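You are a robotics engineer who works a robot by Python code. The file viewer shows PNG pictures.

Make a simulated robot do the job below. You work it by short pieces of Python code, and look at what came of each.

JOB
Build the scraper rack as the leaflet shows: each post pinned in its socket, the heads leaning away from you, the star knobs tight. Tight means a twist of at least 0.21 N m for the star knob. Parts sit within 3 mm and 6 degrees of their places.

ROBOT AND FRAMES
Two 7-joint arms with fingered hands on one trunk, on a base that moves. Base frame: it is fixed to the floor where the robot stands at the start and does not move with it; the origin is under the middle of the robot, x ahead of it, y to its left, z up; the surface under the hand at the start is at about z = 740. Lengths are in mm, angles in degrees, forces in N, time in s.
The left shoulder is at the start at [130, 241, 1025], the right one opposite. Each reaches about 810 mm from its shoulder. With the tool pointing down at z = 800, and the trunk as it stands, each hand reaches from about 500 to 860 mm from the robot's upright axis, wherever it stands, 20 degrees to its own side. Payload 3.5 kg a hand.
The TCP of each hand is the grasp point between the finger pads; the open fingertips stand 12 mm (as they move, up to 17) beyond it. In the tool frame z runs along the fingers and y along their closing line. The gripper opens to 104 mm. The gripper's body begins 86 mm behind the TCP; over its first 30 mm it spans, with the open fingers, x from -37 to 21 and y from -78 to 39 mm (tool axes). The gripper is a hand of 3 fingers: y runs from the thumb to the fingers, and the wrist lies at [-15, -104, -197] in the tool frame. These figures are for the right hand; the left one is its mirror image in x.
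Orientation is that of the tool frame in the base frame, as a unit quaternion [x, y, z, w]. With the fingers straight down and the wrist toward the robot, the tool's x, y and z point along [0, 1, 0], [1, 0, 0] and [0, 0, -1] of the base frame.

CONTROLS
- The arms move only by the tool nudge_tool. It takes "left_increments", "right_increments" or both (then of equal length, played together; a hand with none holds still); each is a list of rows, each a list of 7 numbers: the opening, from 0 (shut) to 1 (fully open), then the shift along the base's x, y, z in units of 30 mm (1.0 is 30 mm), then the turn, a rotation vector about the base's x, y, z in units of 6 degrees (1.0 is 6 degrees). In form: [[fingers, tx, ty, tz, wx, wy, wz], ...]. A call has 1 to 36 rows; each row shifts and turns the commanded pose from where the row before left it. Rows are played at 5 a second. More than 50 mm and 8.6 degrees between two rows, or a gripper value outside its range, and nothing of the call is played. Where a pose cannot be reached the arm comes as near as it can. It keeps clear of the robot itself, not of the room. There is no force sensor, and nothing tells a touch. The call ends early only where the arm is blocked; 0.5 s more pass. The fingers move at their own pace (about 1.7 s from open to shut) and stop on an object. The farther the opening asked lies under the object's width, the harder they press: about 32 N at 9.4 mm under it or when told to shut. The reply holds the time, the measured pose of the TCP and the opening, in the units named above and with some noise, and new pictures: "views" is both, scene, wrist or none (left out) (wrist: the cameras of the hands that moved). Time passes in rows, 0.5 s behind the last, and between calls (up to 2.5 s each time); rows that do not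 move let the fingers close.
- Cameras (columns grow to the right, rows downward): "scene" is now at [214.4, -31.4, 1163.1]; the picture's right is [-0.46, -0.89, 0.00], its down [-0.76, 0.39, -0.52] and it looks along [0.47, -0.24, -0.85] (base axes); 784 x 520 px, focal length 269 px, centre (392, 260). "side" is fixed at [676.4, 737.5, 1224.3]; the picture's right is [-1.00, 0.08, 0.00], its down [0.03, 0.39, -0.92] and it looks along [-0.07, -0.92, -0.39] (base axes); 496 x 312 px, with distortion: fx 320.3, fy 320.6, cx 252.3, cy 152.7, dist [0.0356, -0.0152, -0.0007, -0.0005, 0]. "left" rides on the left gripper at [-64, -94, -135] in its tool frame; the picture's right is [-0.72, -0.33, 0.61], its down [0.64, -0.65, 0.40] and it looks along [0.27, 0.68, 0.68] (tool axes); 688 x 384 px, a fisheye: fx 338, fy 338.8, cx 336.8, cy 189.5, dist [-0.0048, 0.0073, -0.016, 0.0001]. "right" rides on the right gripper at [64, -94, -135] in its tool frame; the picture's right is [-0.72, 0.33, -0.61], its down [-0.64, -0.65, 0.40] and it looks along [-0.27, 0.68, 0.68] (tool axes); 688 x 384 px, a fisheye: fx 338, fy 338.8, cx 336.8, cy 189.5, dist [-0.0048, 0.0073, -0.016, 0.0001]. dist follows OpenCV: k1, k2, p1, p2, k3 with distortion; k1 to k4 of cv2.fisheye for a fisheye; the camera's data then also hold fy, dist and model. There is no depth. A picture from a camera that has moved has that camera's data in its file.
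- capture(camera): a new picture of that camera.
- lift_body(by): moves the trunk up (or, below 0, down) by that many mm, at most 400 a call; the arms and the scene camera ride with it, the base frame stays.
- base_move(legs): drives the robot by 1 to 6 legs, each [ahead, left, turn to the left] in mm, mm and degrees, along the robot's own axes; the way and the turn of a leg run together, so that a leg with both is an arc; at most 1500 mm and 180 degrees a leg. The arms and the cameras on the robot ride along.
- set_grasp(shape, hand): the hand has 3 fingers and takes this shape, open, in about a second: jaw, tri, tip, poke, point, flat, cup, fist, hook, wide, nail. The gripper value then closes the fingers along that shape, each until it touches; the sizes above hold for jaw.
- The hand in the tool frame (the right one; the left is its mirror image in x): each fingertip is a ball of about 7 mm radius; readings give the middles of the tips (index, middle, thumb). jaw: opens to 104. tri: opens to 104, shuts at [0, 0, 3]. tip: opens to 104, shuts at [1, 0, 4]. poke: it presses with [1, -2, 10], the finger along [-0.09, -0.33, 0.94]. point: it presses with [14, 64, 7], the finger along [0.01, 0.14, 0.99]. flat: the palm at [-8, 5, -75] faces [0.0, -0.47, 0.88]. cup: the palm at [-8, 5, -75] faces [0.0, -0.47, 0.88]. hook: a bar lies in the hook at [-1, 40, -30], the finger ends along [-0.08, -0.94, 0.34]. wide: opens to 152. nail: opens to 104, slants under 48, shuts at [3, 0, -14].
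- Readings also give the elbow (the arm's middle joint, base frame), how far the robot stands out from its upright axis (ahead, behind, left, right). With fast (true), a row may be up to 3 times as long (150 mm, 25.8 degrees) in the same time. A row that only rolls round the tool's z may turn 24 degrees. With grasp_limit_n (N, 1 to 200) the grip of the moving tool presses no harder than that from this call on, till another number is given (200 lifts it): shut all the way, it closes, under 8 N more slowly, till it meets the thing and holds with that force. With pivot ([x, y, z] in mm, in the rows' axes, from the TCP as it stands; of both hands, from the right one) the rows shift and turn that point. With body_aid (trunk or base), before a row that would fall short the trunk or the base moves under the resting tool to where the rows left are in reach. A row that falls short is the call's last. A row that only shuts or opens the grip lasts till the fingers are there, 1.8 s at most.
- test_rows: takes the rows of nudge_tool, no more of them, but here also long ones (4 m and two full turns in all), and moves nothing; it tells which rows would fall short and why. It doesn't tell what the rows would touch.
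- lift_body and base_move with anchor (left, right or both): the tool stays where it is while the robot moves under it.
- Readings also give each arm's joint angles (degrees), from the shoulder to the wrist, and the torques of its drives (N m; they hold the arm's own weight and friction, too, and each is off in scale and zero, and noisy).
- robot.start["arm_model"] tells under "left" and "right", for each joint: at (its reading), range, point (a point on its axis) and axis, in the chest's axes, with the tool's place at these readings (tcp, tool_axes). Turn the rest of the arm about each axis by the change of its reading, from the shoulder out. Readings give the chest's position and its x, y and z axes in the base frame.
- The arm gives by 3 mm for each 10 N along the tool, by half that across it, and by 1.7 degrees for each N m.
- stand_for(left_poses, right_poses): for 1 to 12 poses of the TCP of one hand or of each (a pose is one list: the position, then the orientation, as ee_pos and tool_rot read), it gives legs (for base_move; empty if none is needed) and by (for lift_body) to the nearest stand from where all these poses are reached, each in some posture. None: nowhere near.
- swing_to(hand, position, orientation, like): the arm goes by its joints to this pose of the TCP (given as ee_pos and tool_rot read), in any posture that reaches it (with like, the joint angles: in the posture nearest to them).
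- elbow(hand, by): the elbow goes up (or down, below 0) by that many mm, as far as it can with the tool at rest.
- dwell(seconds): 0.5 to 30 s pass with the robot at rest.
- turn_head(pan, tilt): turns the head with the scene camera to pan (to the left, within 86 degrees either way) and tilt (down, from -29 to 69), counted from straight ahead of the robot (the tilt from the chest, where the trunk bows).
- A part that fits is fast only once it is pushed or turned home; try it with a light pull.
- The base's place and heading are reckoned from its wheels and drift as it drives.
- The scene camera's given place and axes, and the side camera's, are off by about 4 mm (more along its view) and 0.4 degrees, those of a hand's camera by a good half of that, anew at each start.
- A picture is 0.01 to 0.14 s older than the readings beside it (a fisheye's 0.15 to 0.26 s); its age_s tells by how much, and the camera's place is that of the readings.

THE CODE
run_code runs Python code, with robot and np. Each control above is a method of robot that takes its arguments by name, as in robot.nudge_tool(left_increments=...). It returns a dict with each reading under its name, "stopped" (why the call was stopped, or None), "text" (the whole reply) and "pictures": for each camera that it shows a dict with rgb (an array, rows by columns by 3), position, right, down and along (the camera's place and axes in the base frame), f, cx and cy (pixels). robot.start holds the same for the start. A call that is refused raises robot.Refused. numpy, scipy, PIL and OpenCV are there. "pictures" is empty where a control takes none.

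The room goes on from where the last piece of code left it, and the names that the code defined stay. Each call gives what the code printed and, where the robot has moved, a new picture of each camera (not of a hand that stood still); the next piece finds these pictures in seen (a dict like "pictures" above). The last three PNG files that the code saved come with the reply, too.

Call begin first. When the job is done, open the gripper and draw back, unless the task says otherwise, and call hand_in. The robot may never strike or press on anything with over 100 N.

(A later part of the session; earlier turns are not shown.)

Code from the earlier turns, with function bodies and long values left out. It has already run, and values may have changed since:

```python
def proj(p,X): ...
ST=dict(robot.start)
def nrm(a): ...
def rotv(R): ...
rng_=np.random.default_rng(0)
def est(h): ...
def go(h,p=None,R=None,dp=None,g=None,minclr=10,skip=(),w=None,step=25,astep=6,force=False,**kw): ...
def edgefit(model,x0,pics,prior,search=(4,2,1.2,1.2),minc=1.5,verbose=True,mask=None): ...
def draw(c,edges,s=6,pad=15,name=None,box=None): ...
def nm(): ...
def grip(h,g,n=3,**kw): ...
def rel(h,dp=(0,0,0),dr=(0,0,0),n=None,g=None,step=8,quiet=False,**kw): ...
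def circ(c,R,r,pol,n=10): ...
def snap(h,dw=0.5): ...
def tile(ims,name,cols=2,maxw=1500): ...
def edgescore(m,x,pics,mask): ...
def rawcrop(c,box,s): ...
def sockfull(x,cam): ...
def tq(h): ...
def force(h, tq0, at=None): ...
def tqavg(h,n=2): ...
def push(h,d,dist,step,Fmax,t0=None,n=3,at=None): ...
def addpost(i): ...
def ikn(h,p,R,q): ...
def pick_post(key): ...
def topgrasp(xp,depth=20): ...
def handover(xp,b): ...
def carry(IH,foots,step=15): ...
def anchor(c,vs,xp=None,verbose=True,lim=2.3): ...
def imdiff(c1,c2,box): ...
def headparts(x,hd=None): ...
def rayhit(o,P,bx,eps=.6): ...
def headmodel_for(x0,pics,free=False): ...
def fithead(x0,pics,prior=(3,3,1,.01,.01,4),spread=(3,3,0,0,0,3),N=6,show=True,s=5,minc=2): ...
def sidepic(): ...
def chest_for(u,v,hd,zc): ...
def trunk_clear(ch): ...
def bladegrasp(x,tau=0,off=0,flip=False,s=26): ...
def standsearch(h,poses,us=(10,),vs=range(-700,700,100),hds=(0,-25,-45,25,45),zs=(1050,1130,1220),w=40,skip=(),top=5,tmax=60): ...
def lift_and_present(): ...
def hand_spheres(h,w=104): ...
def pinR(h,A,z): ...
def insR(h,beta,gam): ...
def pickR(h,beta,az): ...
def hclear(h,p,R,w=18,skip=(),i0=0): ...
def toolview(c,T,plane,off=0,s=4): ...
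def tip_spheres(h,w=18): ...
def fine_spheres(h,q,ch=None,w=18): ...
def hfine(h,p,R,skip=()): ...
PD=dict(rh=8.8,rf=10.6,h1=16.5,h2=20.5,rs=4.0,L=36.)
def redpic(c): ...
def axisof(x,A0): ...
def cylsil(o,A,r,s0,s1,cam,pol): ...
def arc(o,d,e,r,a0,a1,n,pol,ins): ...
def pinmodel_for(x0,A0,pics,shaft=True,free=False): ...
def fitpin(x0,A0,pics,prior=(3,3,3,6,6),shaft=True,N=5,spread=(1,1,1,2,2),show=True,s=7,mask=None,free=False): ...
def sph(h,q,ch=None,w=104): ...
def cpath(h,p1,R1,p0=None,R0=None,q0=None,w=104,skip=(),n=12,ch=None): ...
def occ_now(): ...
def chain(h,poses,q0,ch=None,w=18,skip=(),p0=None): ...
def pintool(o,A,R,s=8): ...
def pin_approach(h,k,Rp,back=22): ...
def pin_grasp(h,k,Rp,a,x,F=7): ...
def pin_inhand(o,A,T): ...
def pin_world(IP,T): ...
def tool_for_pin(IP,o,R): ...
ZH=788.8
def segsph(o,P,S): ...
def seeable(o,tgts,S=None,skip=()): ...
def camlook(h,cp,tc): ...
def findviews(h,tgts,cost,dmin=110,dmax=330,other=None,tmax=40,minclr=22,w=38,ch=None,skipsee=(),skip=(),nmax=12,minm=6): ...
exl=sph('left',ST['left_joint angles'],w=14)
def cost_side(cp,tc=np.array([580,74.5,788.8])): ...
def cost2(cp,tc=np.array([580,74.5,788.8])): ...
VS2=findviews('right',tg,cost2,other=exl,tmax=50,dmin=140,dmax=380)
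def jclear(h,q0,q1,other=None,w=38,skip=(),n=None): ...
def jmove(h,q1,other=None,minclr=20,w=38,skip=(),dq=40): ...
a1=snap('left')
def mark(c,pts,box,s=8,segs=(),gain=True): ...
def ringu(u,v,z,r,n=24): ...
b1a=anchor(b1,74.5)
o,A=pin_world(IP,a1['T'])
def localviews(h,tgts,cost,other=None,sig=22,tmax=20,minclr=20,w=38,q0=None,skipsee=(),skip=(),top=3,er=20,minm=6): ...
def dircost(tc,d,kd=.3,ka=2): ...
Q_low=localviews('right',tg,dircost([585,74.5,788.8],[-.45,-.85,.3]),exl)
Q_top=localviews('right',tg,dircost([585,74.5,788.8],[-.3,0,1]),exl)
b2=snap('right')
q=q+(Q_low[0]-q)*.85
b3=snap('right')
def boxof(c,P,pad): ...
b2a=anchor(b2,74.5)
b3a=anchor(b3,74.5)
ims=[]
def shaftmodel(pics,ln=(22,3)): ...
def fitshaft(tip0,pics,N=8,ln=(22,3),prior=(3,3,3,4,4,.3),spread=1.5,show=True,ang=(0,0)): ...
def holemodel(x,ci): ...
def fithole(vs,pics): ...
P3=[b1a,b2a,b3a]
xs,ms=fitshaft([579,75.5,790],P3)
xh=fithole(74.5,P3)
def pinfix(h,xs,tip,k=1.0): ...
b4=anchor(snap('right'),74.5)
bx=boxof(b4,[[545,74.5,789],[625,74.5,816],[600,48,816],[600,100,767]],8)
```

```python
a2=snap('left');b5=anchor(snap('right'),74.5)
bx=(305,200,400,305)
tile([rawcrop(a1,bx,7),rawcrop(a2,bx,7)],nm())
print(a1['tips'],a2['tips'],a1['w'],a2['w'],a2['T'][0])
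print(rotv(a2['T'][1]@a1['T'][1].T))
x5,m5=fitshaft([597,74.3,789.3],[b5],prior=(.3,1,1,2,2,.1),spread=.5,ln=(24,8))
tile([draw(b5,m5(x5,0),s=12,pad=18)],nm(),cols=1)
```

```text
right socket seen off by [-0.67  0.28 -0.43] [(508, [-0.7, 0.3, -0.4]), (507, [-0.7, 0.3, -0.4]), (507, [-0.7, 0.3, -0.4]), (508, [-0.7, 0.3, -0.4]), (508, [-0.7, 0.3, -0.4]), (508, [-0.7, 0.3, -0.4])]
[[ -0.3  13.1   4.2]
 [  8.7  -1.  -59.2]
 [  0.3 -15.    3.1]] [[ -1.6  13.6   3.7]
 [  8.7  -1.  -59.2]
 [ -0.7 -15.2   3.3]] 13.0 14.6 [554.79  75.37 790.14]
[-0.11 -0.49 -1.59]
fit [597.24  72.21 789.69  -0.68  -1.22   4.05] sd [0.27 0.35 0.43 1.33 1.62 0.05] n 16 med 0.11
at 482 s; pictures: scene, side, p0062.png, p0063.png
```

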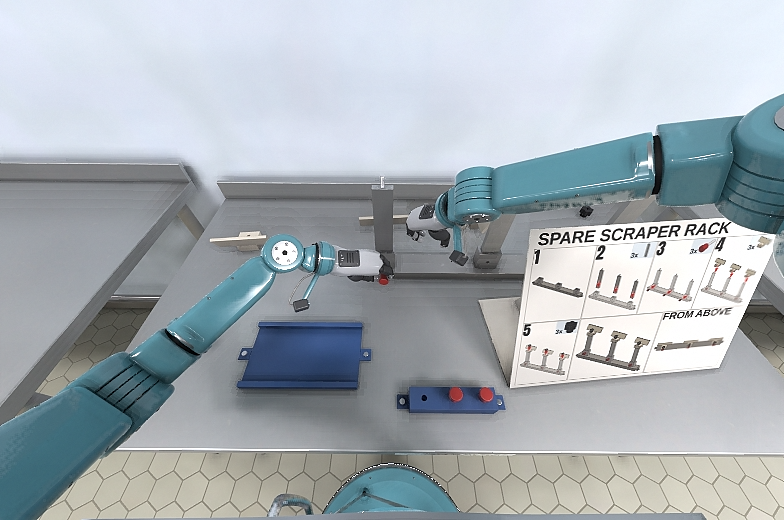

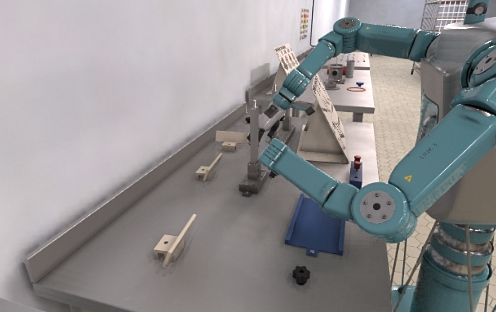

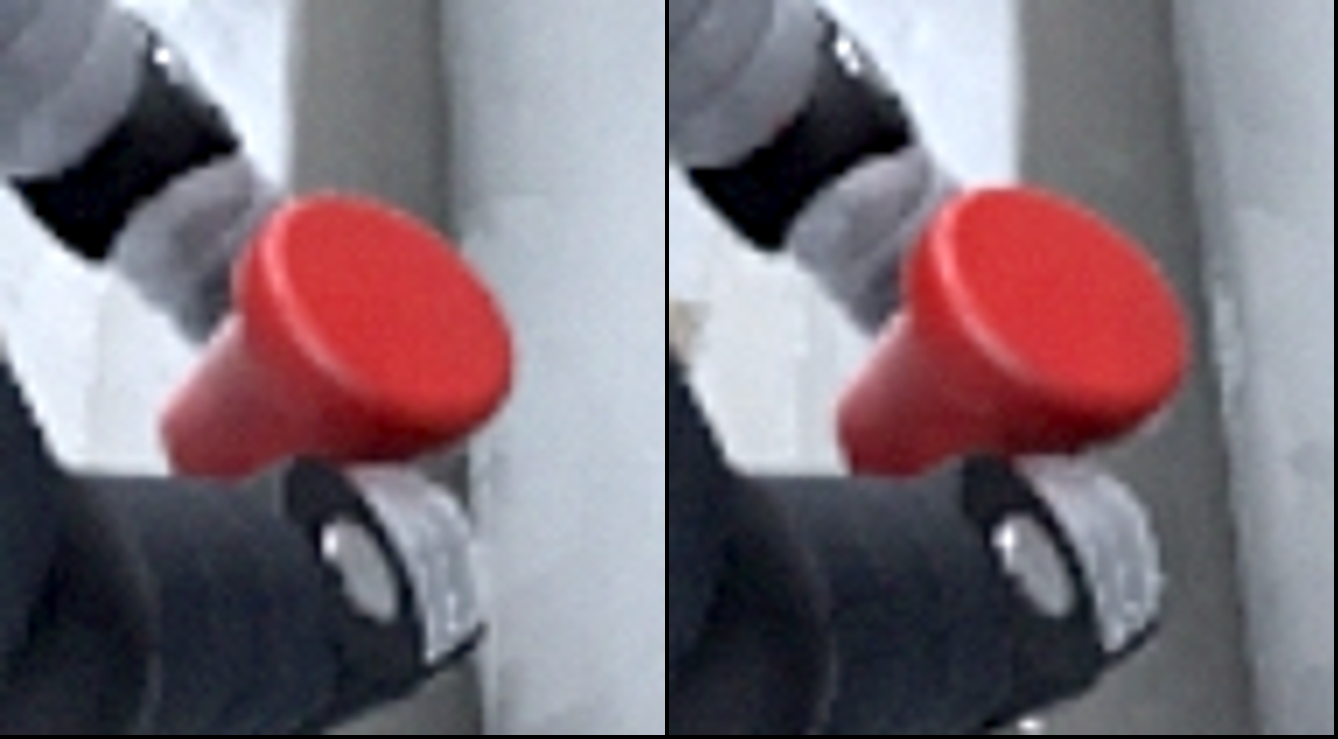

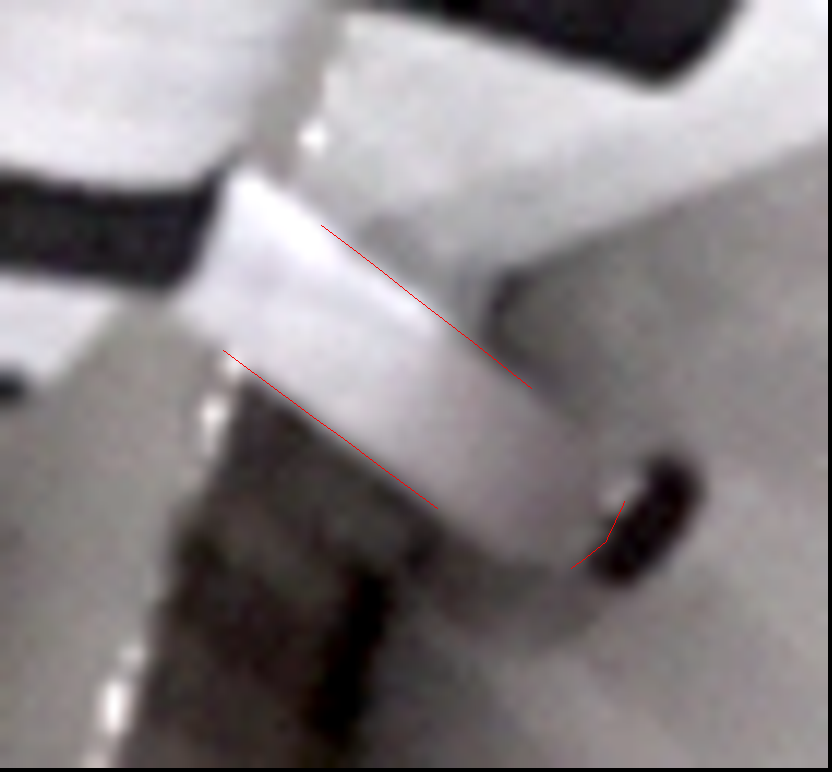

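```python
rel('left',[0,1.3,.6],n=2)
b5=anchor(snap('right'),74.5,verbose=False)
x5,m5=fitshaft([597,74.3,789.3],[b5],prior=(.3,1,1,2,2,.1),spread=.5,ln=(24,8))
t0=tqavg('left')
s,F=push('left',[1,0,0],14,2,3.5,t0)
b6=anchor(snap('right'),74.5,verbose=False)
bx=boxof(b4,[[545,74.5,789],[625,74.5,816],[600,48,816],[600,100,767]],8)
tile([mark(b5,[],bx,8,segs=[ringu(600.75,74.3,789.3,4.3),[[560,74.3,789.3],[600.75,74.3,789.3]]]),mark(b6,[],bx,8)],nm(),cols=1)
```

```text
l at [554.4  77.8 790.5] w 14.6 tq [10.23, 0.82, 4.54, 5.12, 0.7, 0.45, -0.04]
fit [597.29  73.6  791.18  -0.78  -1.49   4.05] sd [0.27 0.35 0.43 1.35 1.61 0.05] n 16 med 0.09
2.0 [556.5  77.  790.7] F [-0.6  0.4  0.3] w 14.6
4.0 [558.   78.1 789.5] F [-0.6  0.6  0.5] w 14.6
6.0 [559.3  77.5 791.3] F [-0.8  0.7  0.2] w 14.6
8.0 [562.8  77.7 791.6] F [-0.7  0.6  0.5] w 14.6
10.0 [565.5  77.6 790.1] F [-0.3  0.1  0. ] w 14.6
12.0 [566.8  76.8 789.7] F [-0.6  0.8  0.5] w 14.7
14.0 [568.5  77.5 789.7] F [-0.5  1.3  0.1] w 12.9
at 490 s; pictures: scene, left, side, p0064.png
```

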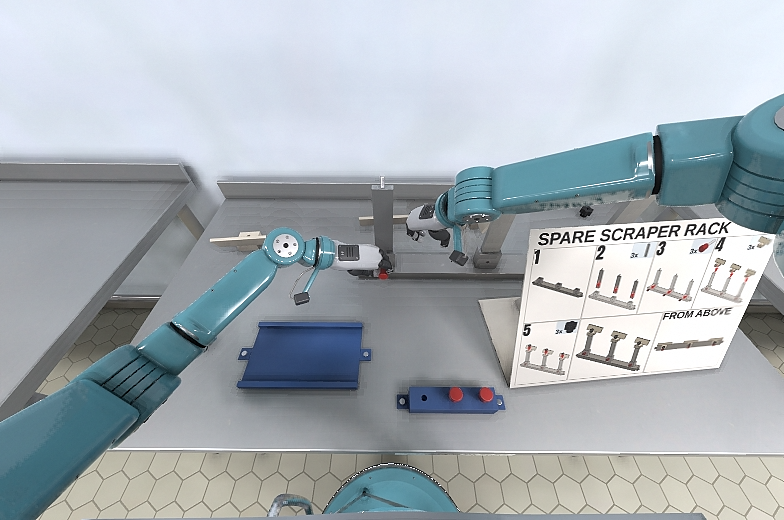

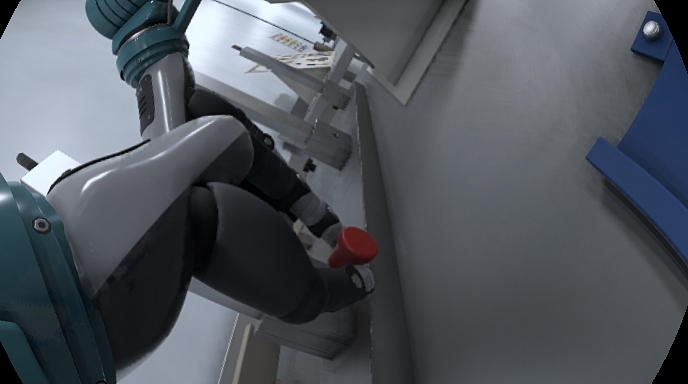

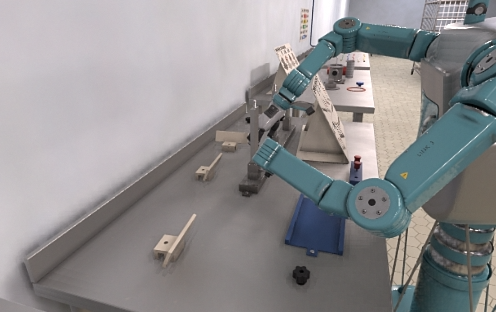

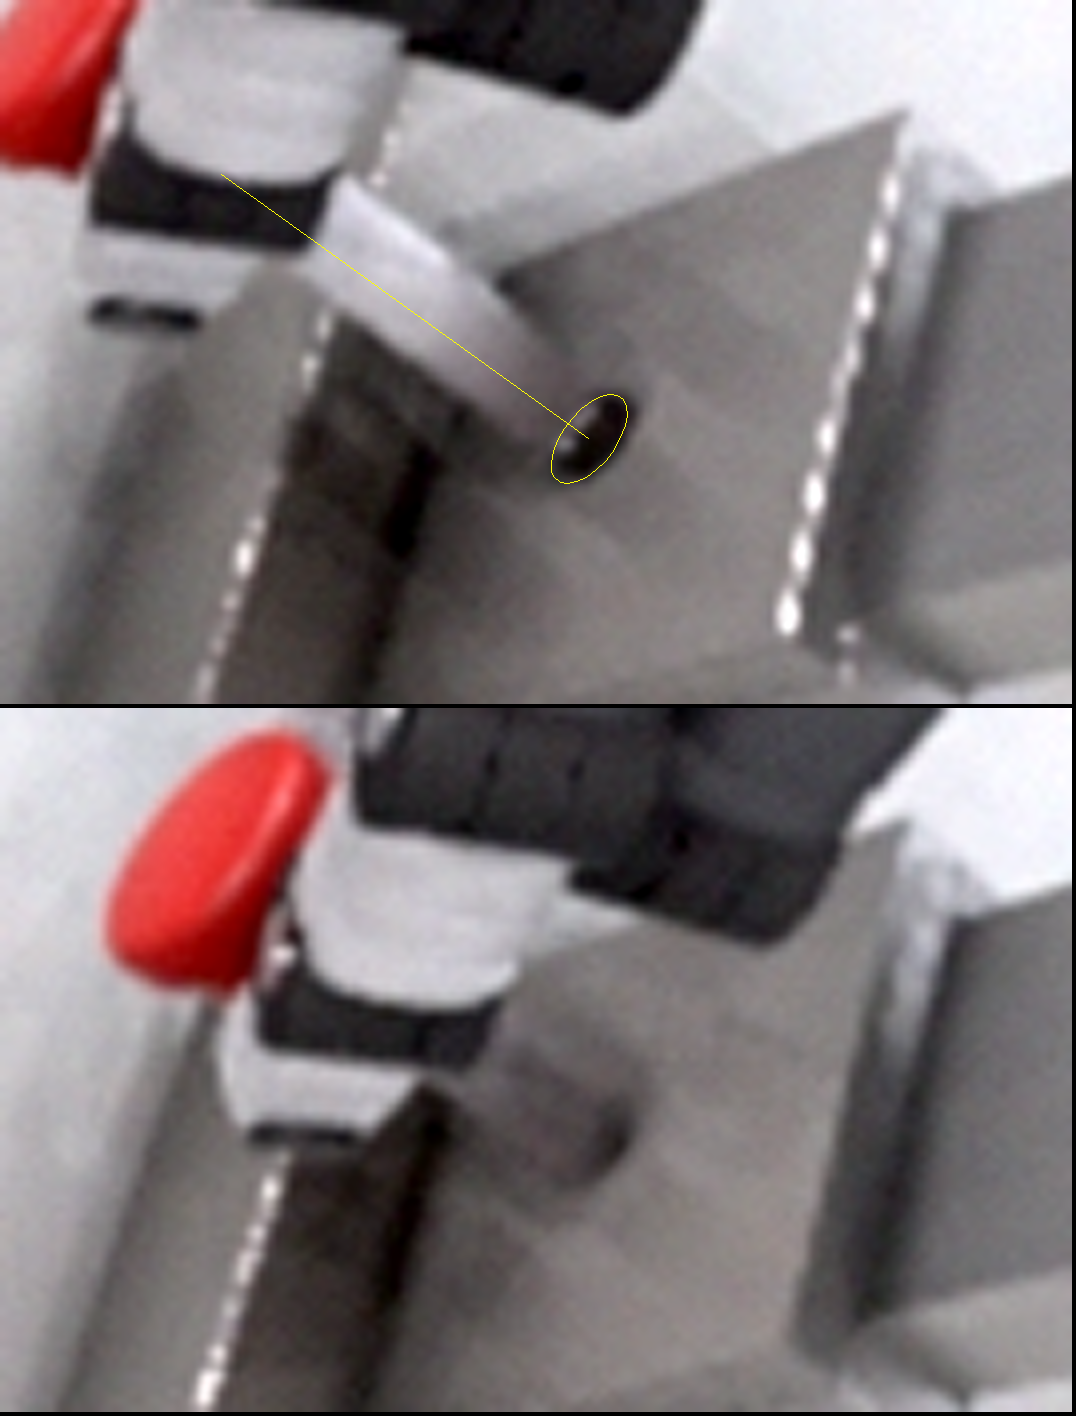

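```python
p,R=est('left')
for du in(0,10,15,20,23,26):print(du,hfine('left',p+[du,0,0],R))
s,F=push('left',[1,0,0],16,2,4,t0)
b7=anchor(snap('right'),74.5,verbose=False);a3=snap('left')
tile([mark(b7,[],bx,8),rawcrop(a3,(305,200,400,305),7)],nm(),cols=2)
```

```text
0 (13.0, 'rack', 14)
10 (7.3, 'rack', 14)
15 (6.4, 'rack', 14)
20 (3.5, 'sock1', 14)
23 (0.5, 'sock1', 14)
26 (-2.5, 'sock1', 14)
2.0 [570.2  78.4 791. ] F [-0.8  1.6  0.7] w 12.9
4.0 [571.6  77.9 790.9] F [-0.5  0.2  0. ] w 12.9
6.0 [574.7  77.5 789.9] F [-0.1  0.2 -0. ] w 12.9
8.0 [576.1  76.8 789.3] F [-0.5  0.2  0.5] w 13.8
10.0 [578.1  76.7 789.7] F [-0.6 -0.2 -0.2] w 13.8
12.0 [579.9  76.3 789.9] F [-0.9  0.8  1. ] w 13.8
14.0 [581.6  76.8 789.9] F [-0.9  0.7  0.9] w 13.8
16.0 [584.4  76.5 789.3] F [-0.9  0.2  0.6] w 14.6
at 498 s; pictures: scene, left, side, p0065.png
```

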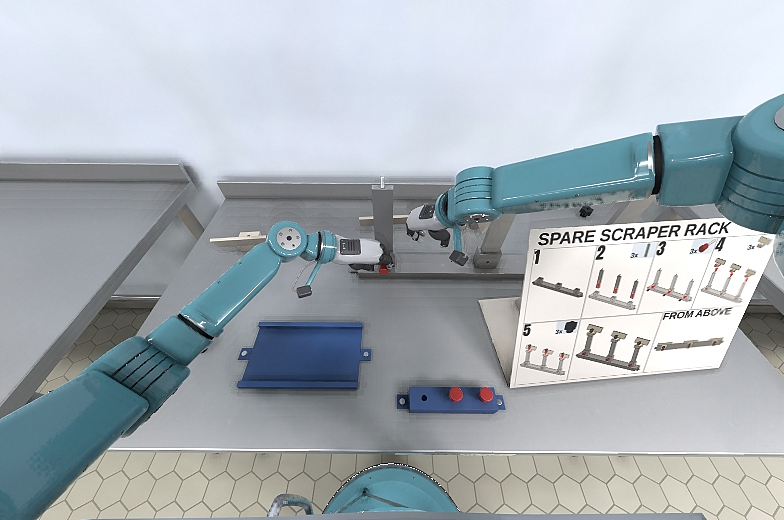

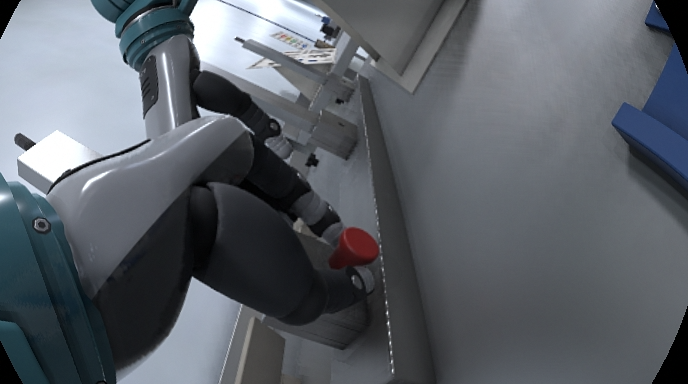

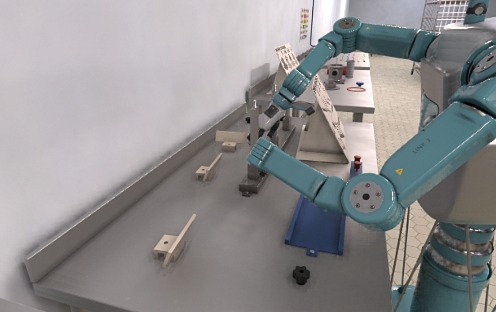

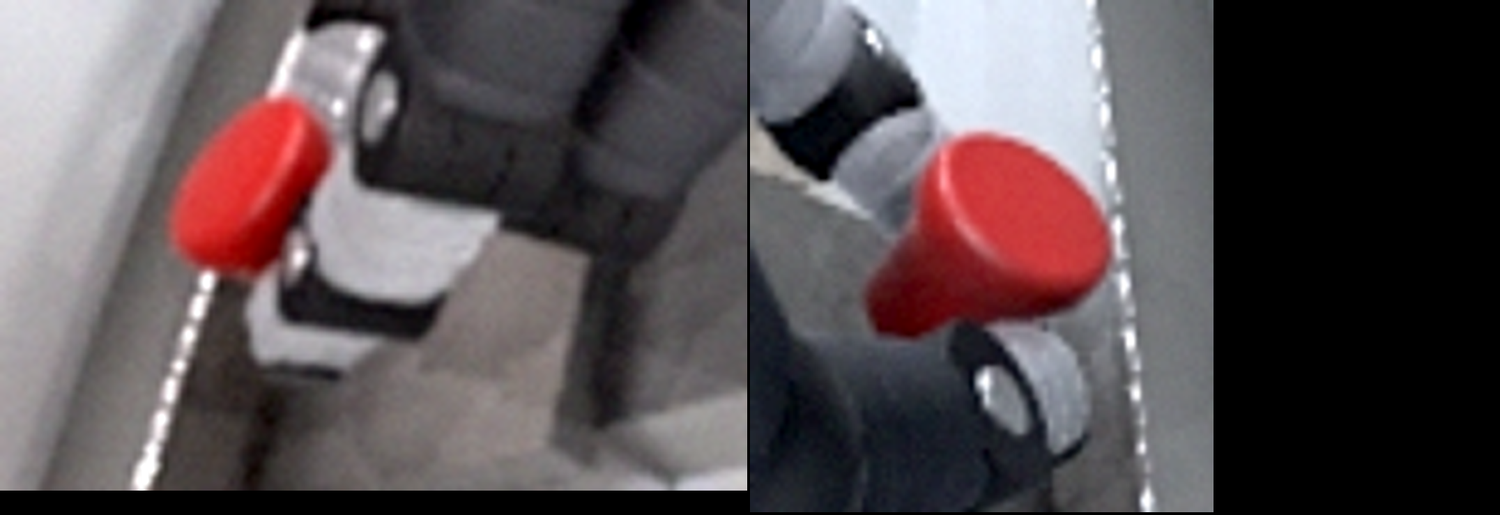

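```python
s,F=push('left',[1,0,0],10.5,1.5,4,t0)
b8=anchor(snap('right'),74.5,verbose=False);a4=snap('left')
tile([mark(b8,[],bx,8),rawcrop(a4,(305,200,400,305),7)],nm(),cols=2);print(a4['tips'],a4['T'][0])
```

```text
1.5 [586.3  76.  789.9] F [-0.3  0.4  0.2] w 12.3
3.0 [587.7  76.4 790.3] F [-1.   0.9  0.7] w 13.0
4.5 [589.3  75.5 789.9] F [-0.8  0.1  0.3] w 13.0
6.0 [589.8  76.  790.3] F [-0.2 -0.6 -0.3] w 13.0
7.5 [592.   76.9 790.4] F [-0.1  0.2  0.6] w 13.1
9.0 [593.1  76.5 790.8] F [3.2 0.1 0.9] w 14.0
10.5 [593.6  75.9 790.2] F [ 4.9 -0.1 -0.8] w 14.6
[[ -1.8  13.5   4.5]
 [  8.7  -1.  -59.2]
 [ -2.  -15.2   2.4]] [594.49  75.39 789.75]
at 504 s; pictures: scene, left, side, p0066.png
```

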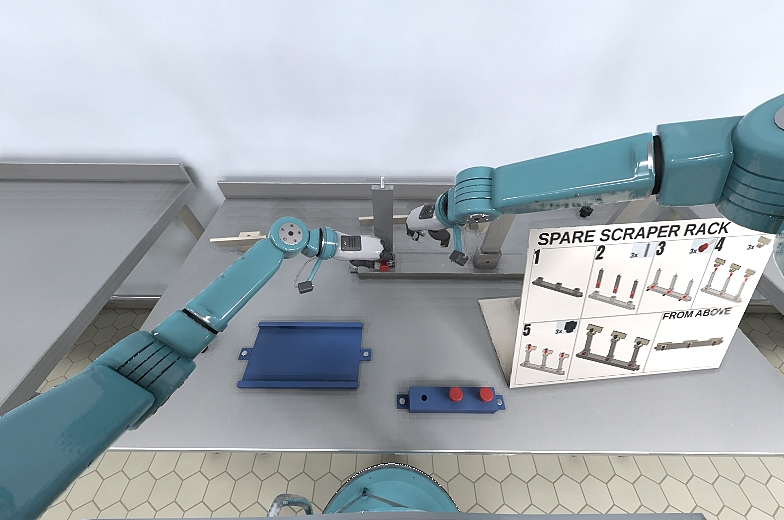

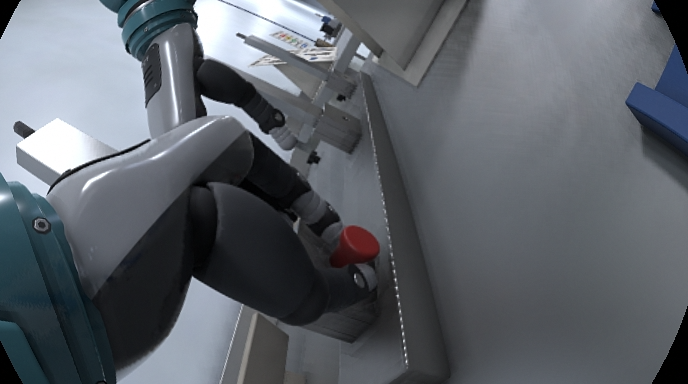

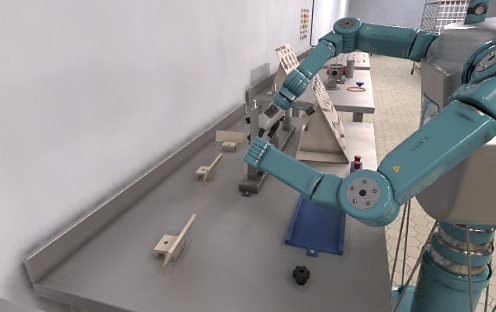

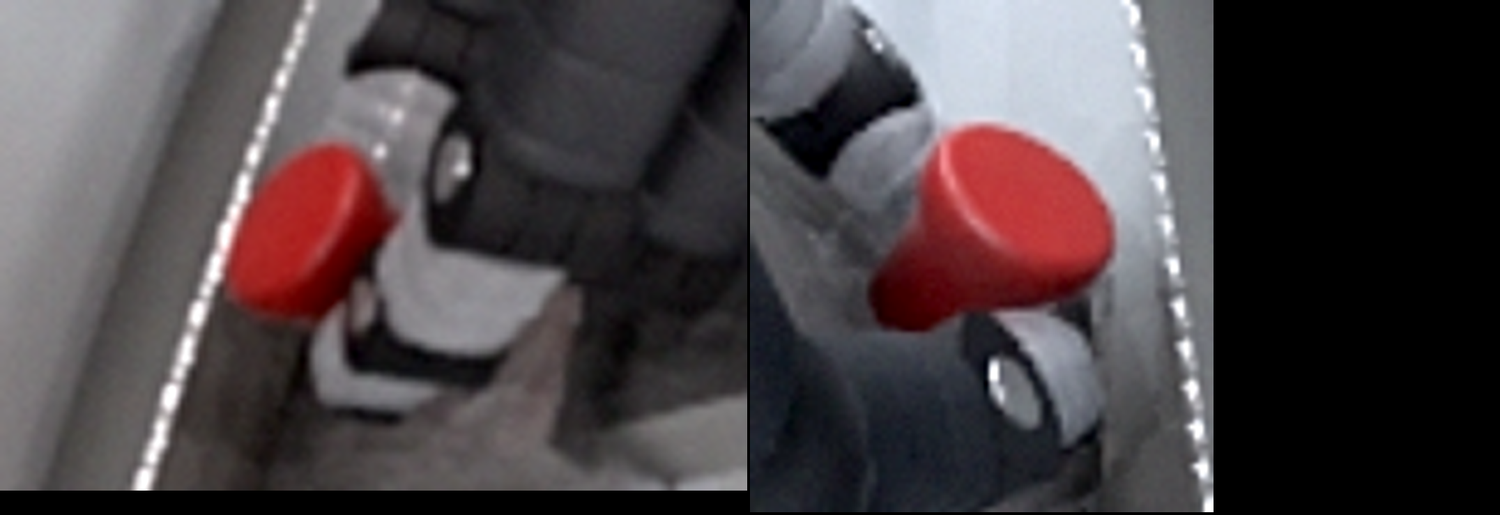

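```python
rel('left',[-2.5,0,0],n=2);print(force('left',t0))
grip('left',34/104,n=4)
p,R=est('left')
rel('left',-R[:,2]*30+[-8,0,0],step=6)
rel('left',[-25,10,10],step=8)
a5=snap('left');b9=anchor(snap('right'),74.5)
a5a=anchor(a5,74.5)
xpA,AA=fitpin([600.75,74.4,789.2,0,0],[1,0,0],[b9,a5a],prior=(3,1,1,2,2),shaft=False,N=5,spread=(1.5,.5,.5,0,0));print(xpA,AA)
```

```text
l at [592.8  75.  789.6] w 15.0 tq [12.75, 1.15, 4.82, 4.42, 0.31, 1.18, -0.04]
[3.08 0.54 0.33]
l width 36.4 tips [[0.5, 23.9, 4.7], [8.0, -4.6, -47.3], [-0.4, -27.0, 3.1]] None
l at [574.3  88.8 815.7] w 34.8 tq [11.08, 0.09, 4.15, 4.05, 0.69, 0.34, 0.07]
l at [549.9  97.5 826.4] w 34.8 tq [10.02, 1.81, 4.41, 4.31, 0.64, 0.4, 0.09]
right socket seen off by [-0.45  0.15 -0.32] [(521, [-0.5, 0.1, -0.3]), (521, [-0.5, 0.1, -0.3]), (495, [-0.4, -0.1, -0.4]), (521, [-0.5, 0.1, -0.3]), (521, [-0.4, 0.2, -0.3]), (517, [-0.5, 0.1, -0.4])]
left socket seen off by [ 0.44  0.85 -0.91] [(248, [0.4, 0.9, -0.9]), (248, [0.4, 0.8, -0.9]), (214, [1.0, 0.4, 1.7]), (222, [0.9, 0.4, 1.2]), (248, [0.4, 0.9, -0.9])]
[224, 224, 224, 224, 224]
fit [599.63  74.03 789.41   3.84  -1.28] sd [0.08 0.15 0.19 0.77 0.72] n 38 med 0.28
[599.63  74.03 789.41   3.84  -1.28] [1.   0.02 0.07]
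at 511 s; pictures: scene, left, side, p0067.png
```

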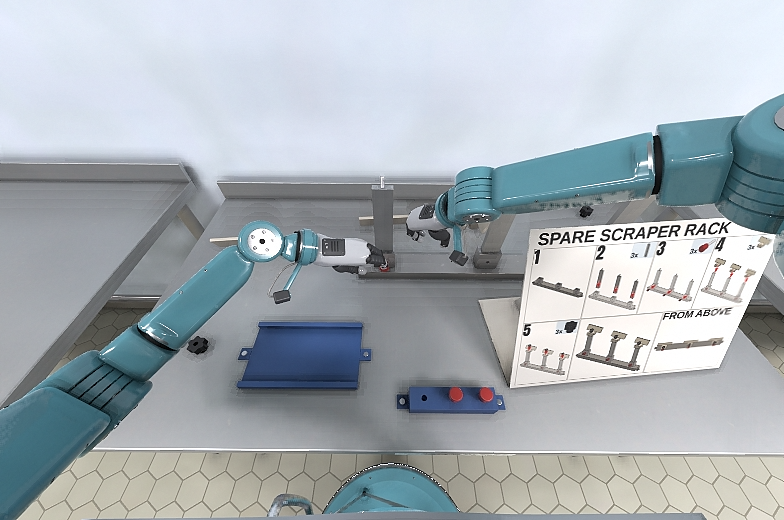

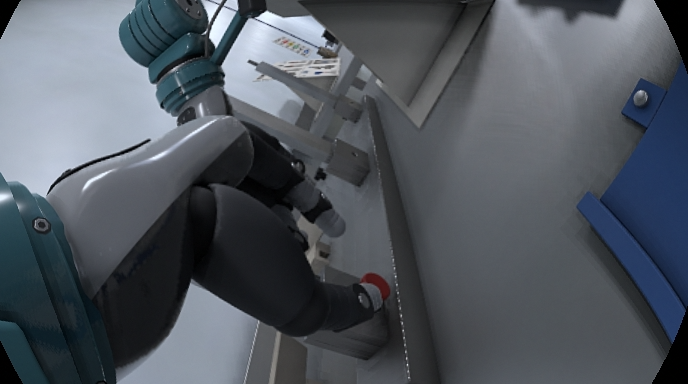

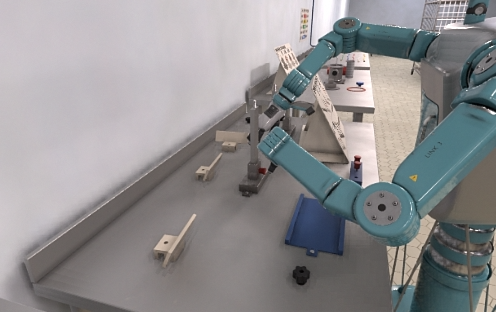

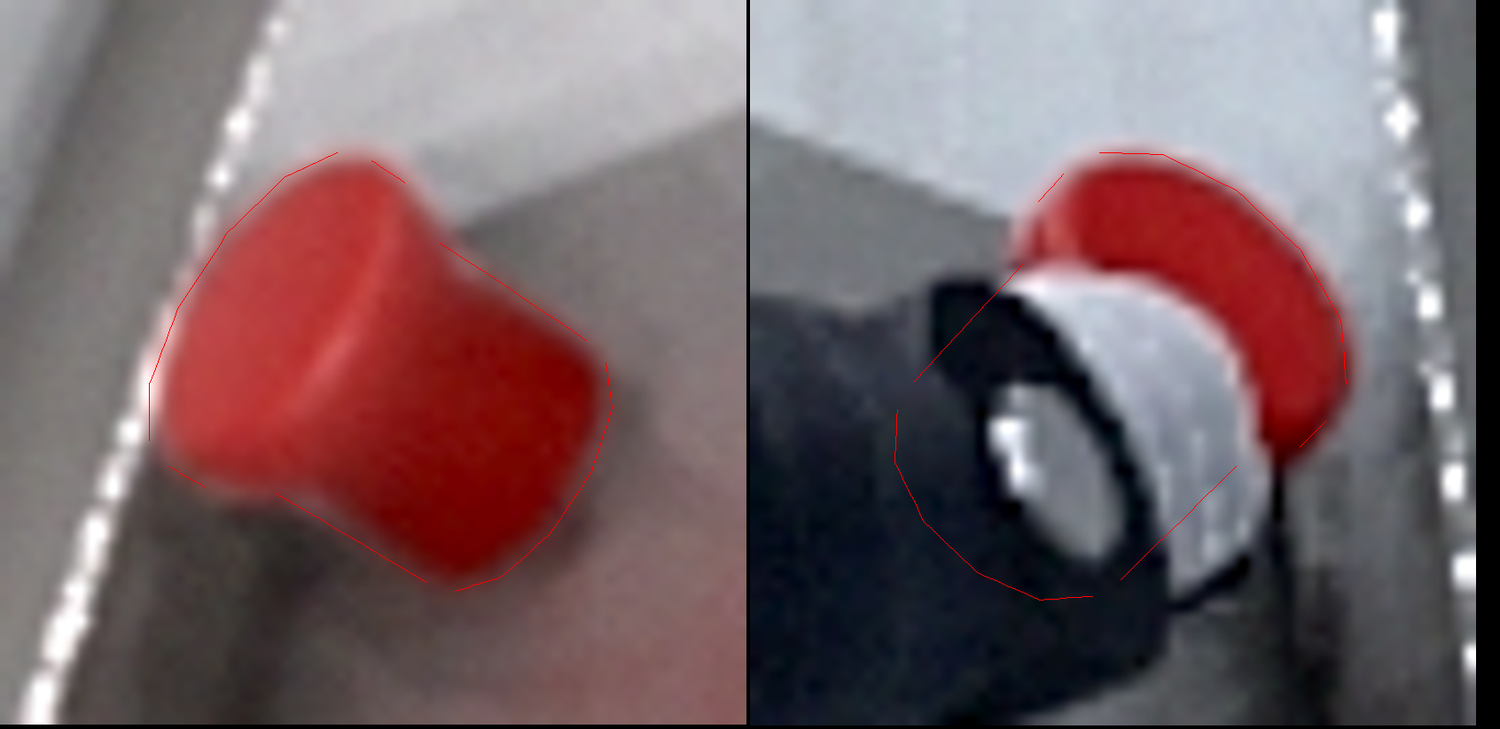

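```python
grip('left',0,n=4,grasp_limit_n=10)
p,R=est('left');a=snap('left');print(a['tips'])
Ri=insR('left',60,25)
mid=np.array([-0.3,-0.5,3.6])
pt=np.array([565,74.3,789.5])-Ri@mid
go('left',pt+[-10,0,8],Ri,w=5,minclr=8,step=10)
go('left',pt,Ri,w=5,minclr=5,step=5)
b10=anchor(snap('right'),74.5,verbose=False)
t0=tqavg('left')
s,F=push('left',[1,0,0],6,3,3,t0)
s,F=push('left',[1,0,0],10,1.5,10,t0)
b11=anchor(snap('right'),74.5,verbose=False);a6=snap('left');print(a6['tips'])
tile([mark(b10,[],bx,8),mark(b11,[],bx,8)],nm(),cols=2)
```

```text
l width 0.0 tips [[-7.0, 2.0, 4.1], [7.8, -4.3, -53.3], [-0.5, -6.2, 3.0]] None
[[ -2.    3.1   3.7]
 [  7.7  -3.4 -56.5]
 [  1.2  -7.4   2.8]]
l at [554.7  75.4 801.4] err [1.3 0.2 0.7] [-0.4  0.2 -0.2] w 0.0 q [39, 27, -42, 97, 75, -40, -68] clr (33.4, 'rack', 14)
l at [564.   76.3 791.6] err [ 0.5  1.1 -1.1] [ 0.1 -0.3 -0.2] w 0.0 q [40, 26, -42, 94, 76, -39, -72] clr (20.6, 'rack', 14)
3.0 [566.   76.1 792.1] F [ 0.3 -0.2 -0.2] w 0.0
6.0 [569.3  76.4 792.8] F [-0.3  0.1  0.1] w 0.0
1.5 [570.9  76.2 792.6] F [0.4 0.8 0.3] w 0.0
3.0 [570.8  76.7 791.9] F [ 2.6 -1.8  0.3] w 0.0
4.5 [571.3  76.7 791.7] F [ 3.9 -0.8  0.6] w 0.0
6.0 [571.9  76.7 792. ] F [ 5.7 -2.  -0.1] w 0.0
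7.5 [573.2  76.7 792.4] F [ 8.3 -2.9 -1.1] w 0.0
9.0 [573.3  76.9 792.1] F [ 8.9 -2.4 -1.2] w 0.0
10.0 [573.8  76.5 792.1] F [11.8 -3.9 -2.3] w 0.0
[[ -2.9   0.6   2.7]
 [  9.1  -2.3 -58.8]
 [ -0.2  -8.2   2.8]]
at 530 s; pictures: scene, left, side, p0068.png
```

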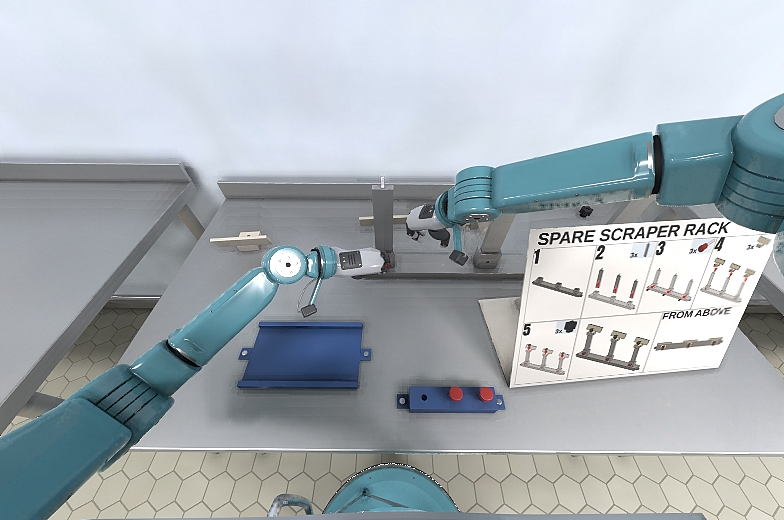

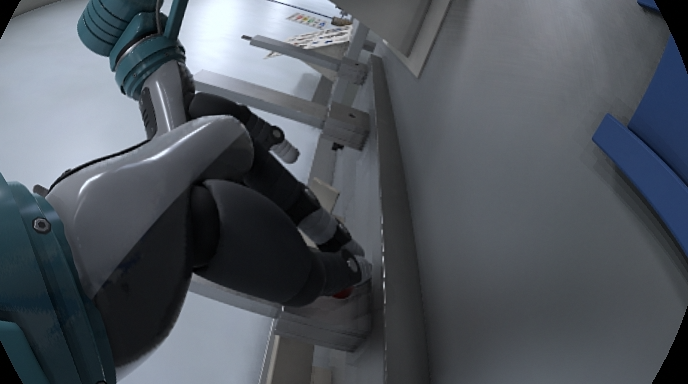

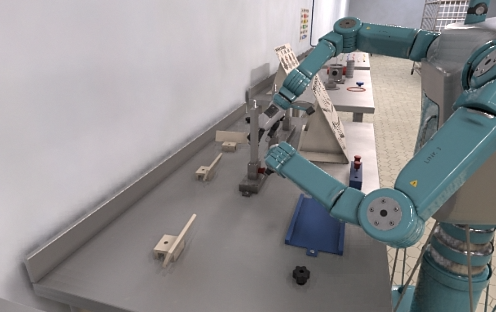

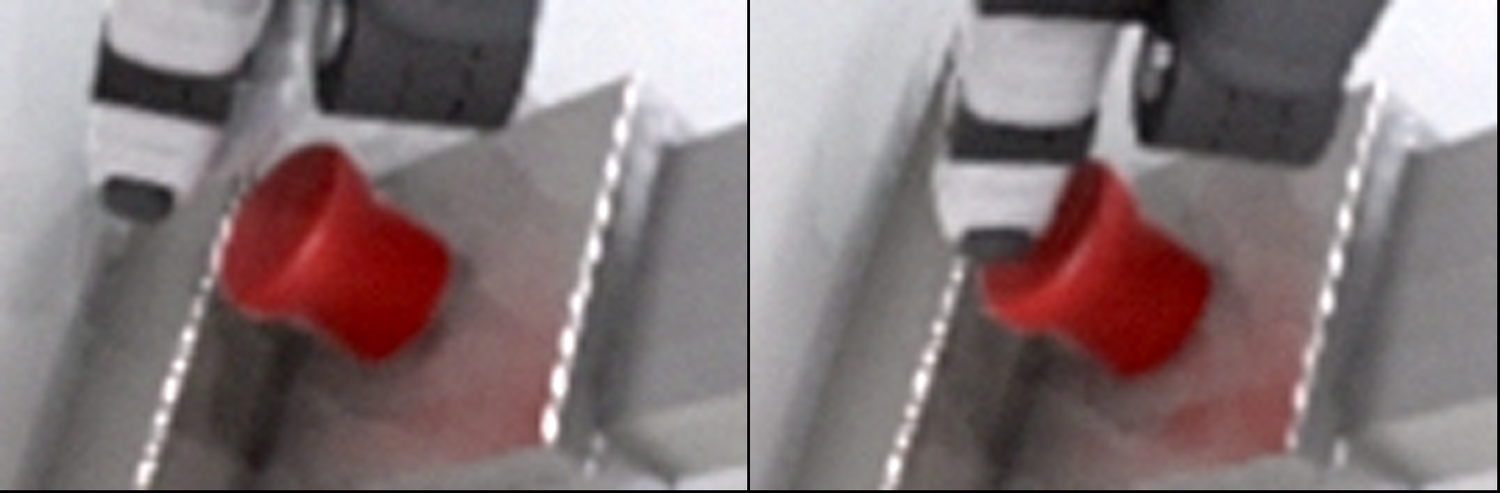

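```python
rel('left',[-14,0,0],step=4);rel('left',[-10,5,15],step=6)
b12=anchor(snap('right'),74.5,verbose=False)
xpA2,AA=fitpin([600.75,74.4,789.2,0,0],[1,0,0],[b12],prior=(3,.3,.3,2,2),shaft=False,N=5,spread=(1.5,.2,.2,0,0),show=False)
xpA1,AA=fitpin([600.75,74.4,789.2,0,0],[1,0,0],[b9],prior=(3,.3,.3,2,2),shaft=False,N=5,spread=(1.5,.2,.2,0,0),show=False)
bx2=boxof(b12,[[580,74.5,789],[601,74.5,789]],25)
tile([mark(c,[],bx2,10,segs=[ringu(600.75,74.3,789.3,8.3)]) for c in(b9,b12)],nm(),cols=2)
```

```text
l at [566.4  77.  792. ] w 0.0 tq [9.44, 0.16, 3.87, 5.0, 0.44, 0.64, 0.06]
l at [555.5  81.3 807.2] w 0.0 tq [9.7, 0.95, 3.9, 3.96, 0.56, 0.6, 0.06]
[149, 149, 149, 149, 149]
fit [601.08  74.02 789.29  -1.62  -5.32] sd [0.18 0.19 0.24 1.11 0.89] n 28 med 0.23
[152, 152, 152, 152, 152]
fit [599.6   74.19 789.32   1.47  -3.05] sd [0.16 0.19 0.24 0.92 0.79] n 28 med 0.16
at 533 s; pictures: scene, left, side, p0069.png
```

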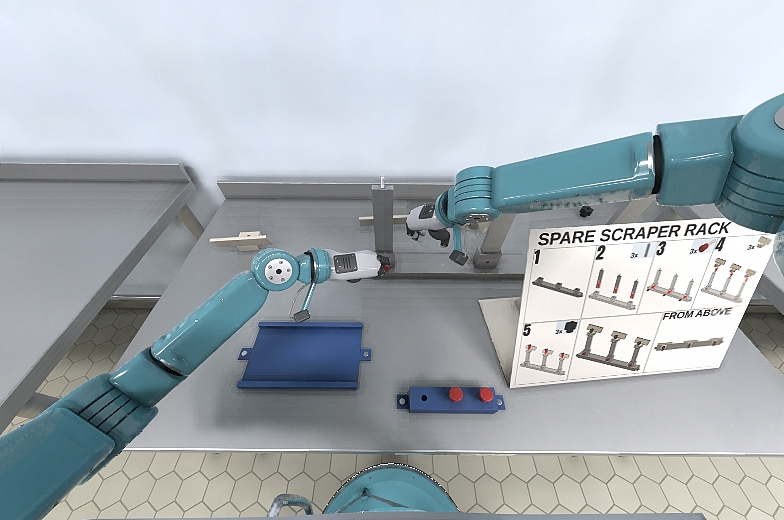

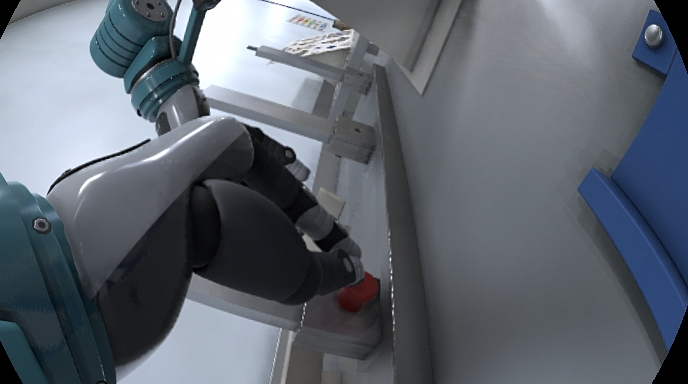

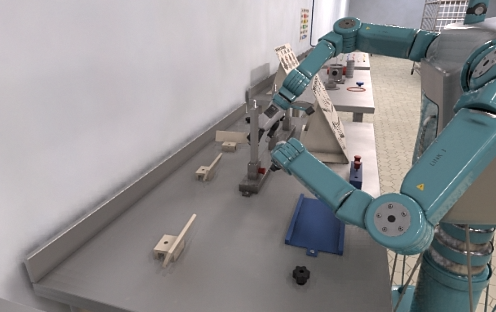

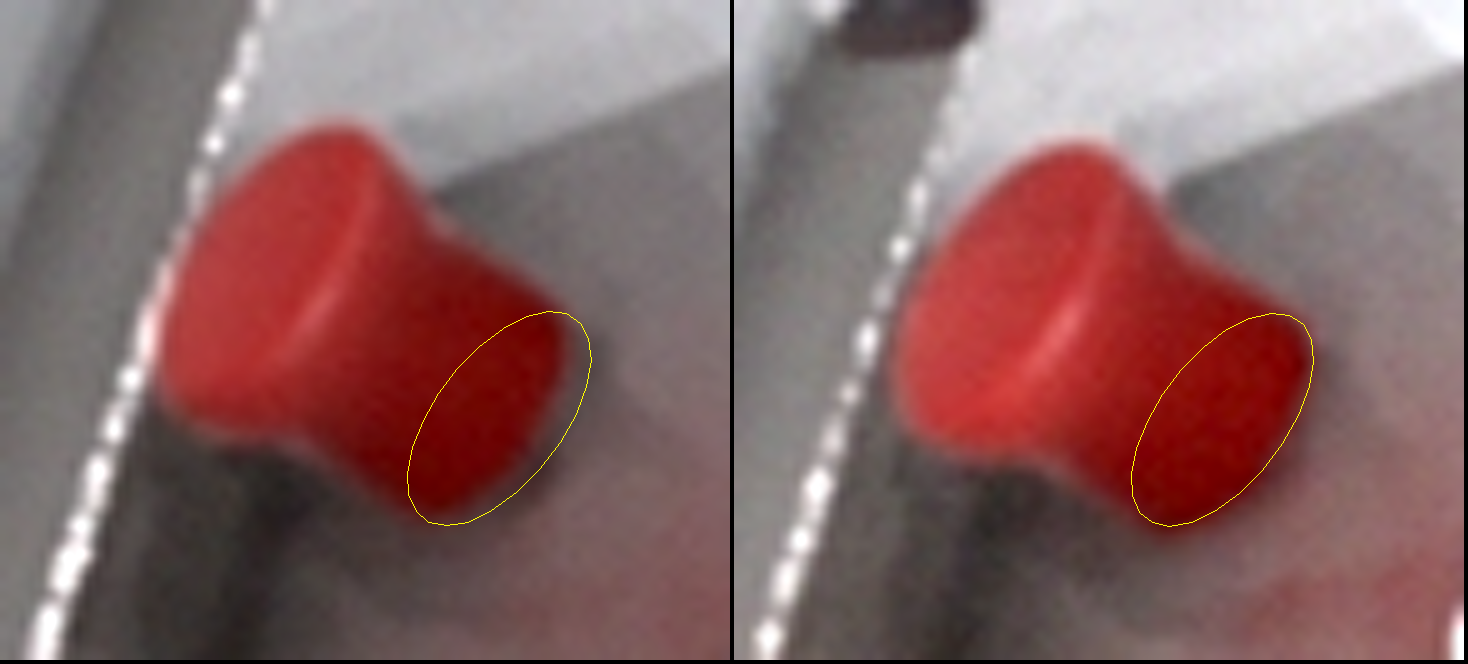

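```python
Ri=insR('left',70,25)
grip('left',36/104,n=3)
pg=np.array([589.5,74.3,789.3])-Ri@mid
go('left',pg-Ri[:,2]*25+[-6,0,0],Ri,w=36,minclr=3,step=8)
a=anchor(snap('left'),74.5);print(a['T'][0],est('left')[0])
go('left',pg,Ri,w=36,minclr=-1,step=5)
grip('left',0,n=3,grasp_limit_n=6)
t0=tqavg('left');b13=anchor(snap('right'),74.5,verbose=False)
s,F=push('left',[-1,0,0],4,1,3,t0)
b14=anchor(snap('right'),74.5,verbose=False)
tile([mark(c,[],bx2,10,segs=[ringu(600.75,74.3,789.3,8.3),ringu(580.5,74.3,789.3,10.3)]) for c in(b13,b14)],nm(),cols=2)
```

```text
l width 35.9 tips [[0.7, 25.1, 3.6], [8.9, -3.7, -47.2], [-0.1, -26.0, 3.1]] None
l at [574.2  86.  814.2] err [0.2 0.7 0.3] [0.2 0.2 0.1] w 35.9 q [48, 25, -42, 88, 86, -51, -69] clr (18.9, 'sock1', 0)
left socket seen off by [ 0.22  0.51 -0.73] [(257, [0.2, 0.5, -0.7]), (258, [0.2, 0.5, -0.7]), (258, [0.2, 0.5, -0.7]), (238, [0.6, 0.2, 1.3]), (258, [0.2, 0.5, -0.7]), (240, [0.7, 0.1, 1.8])]
[573.99  85.42 814.72] [574.26  85.96 813.81]
l at [586.7  75.1 793.1] err [-1.9 -0.2  0.5] [0.2 0.1 0.2] w 35.9 q [48, 21, -42, 80, 86, -50, -75] clr (3.8, 'sock1', 0)
l width 17.4 tips [[-0.7, 13.2, 2.9], [7.8, -2.5, -52.5], [-0.1, -16.8, 2.8]] None
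1.0 [586.1  75.5 793.1] F [ 0.   0.  -0.3] w 14.8
2.0 [585.5  75.3 793.2] F [-2.2  0.  -0.1] w 12.0
3.0 [583.8  74.4 793.8] F [-0.9 -0.4  0.2] w 13.0
4.0 [583.6  74.8 794.1] F [-1.2 -0.7 -0.5] w 11.8
at 546 s; pictures: scene, left, side, p0070.png
```

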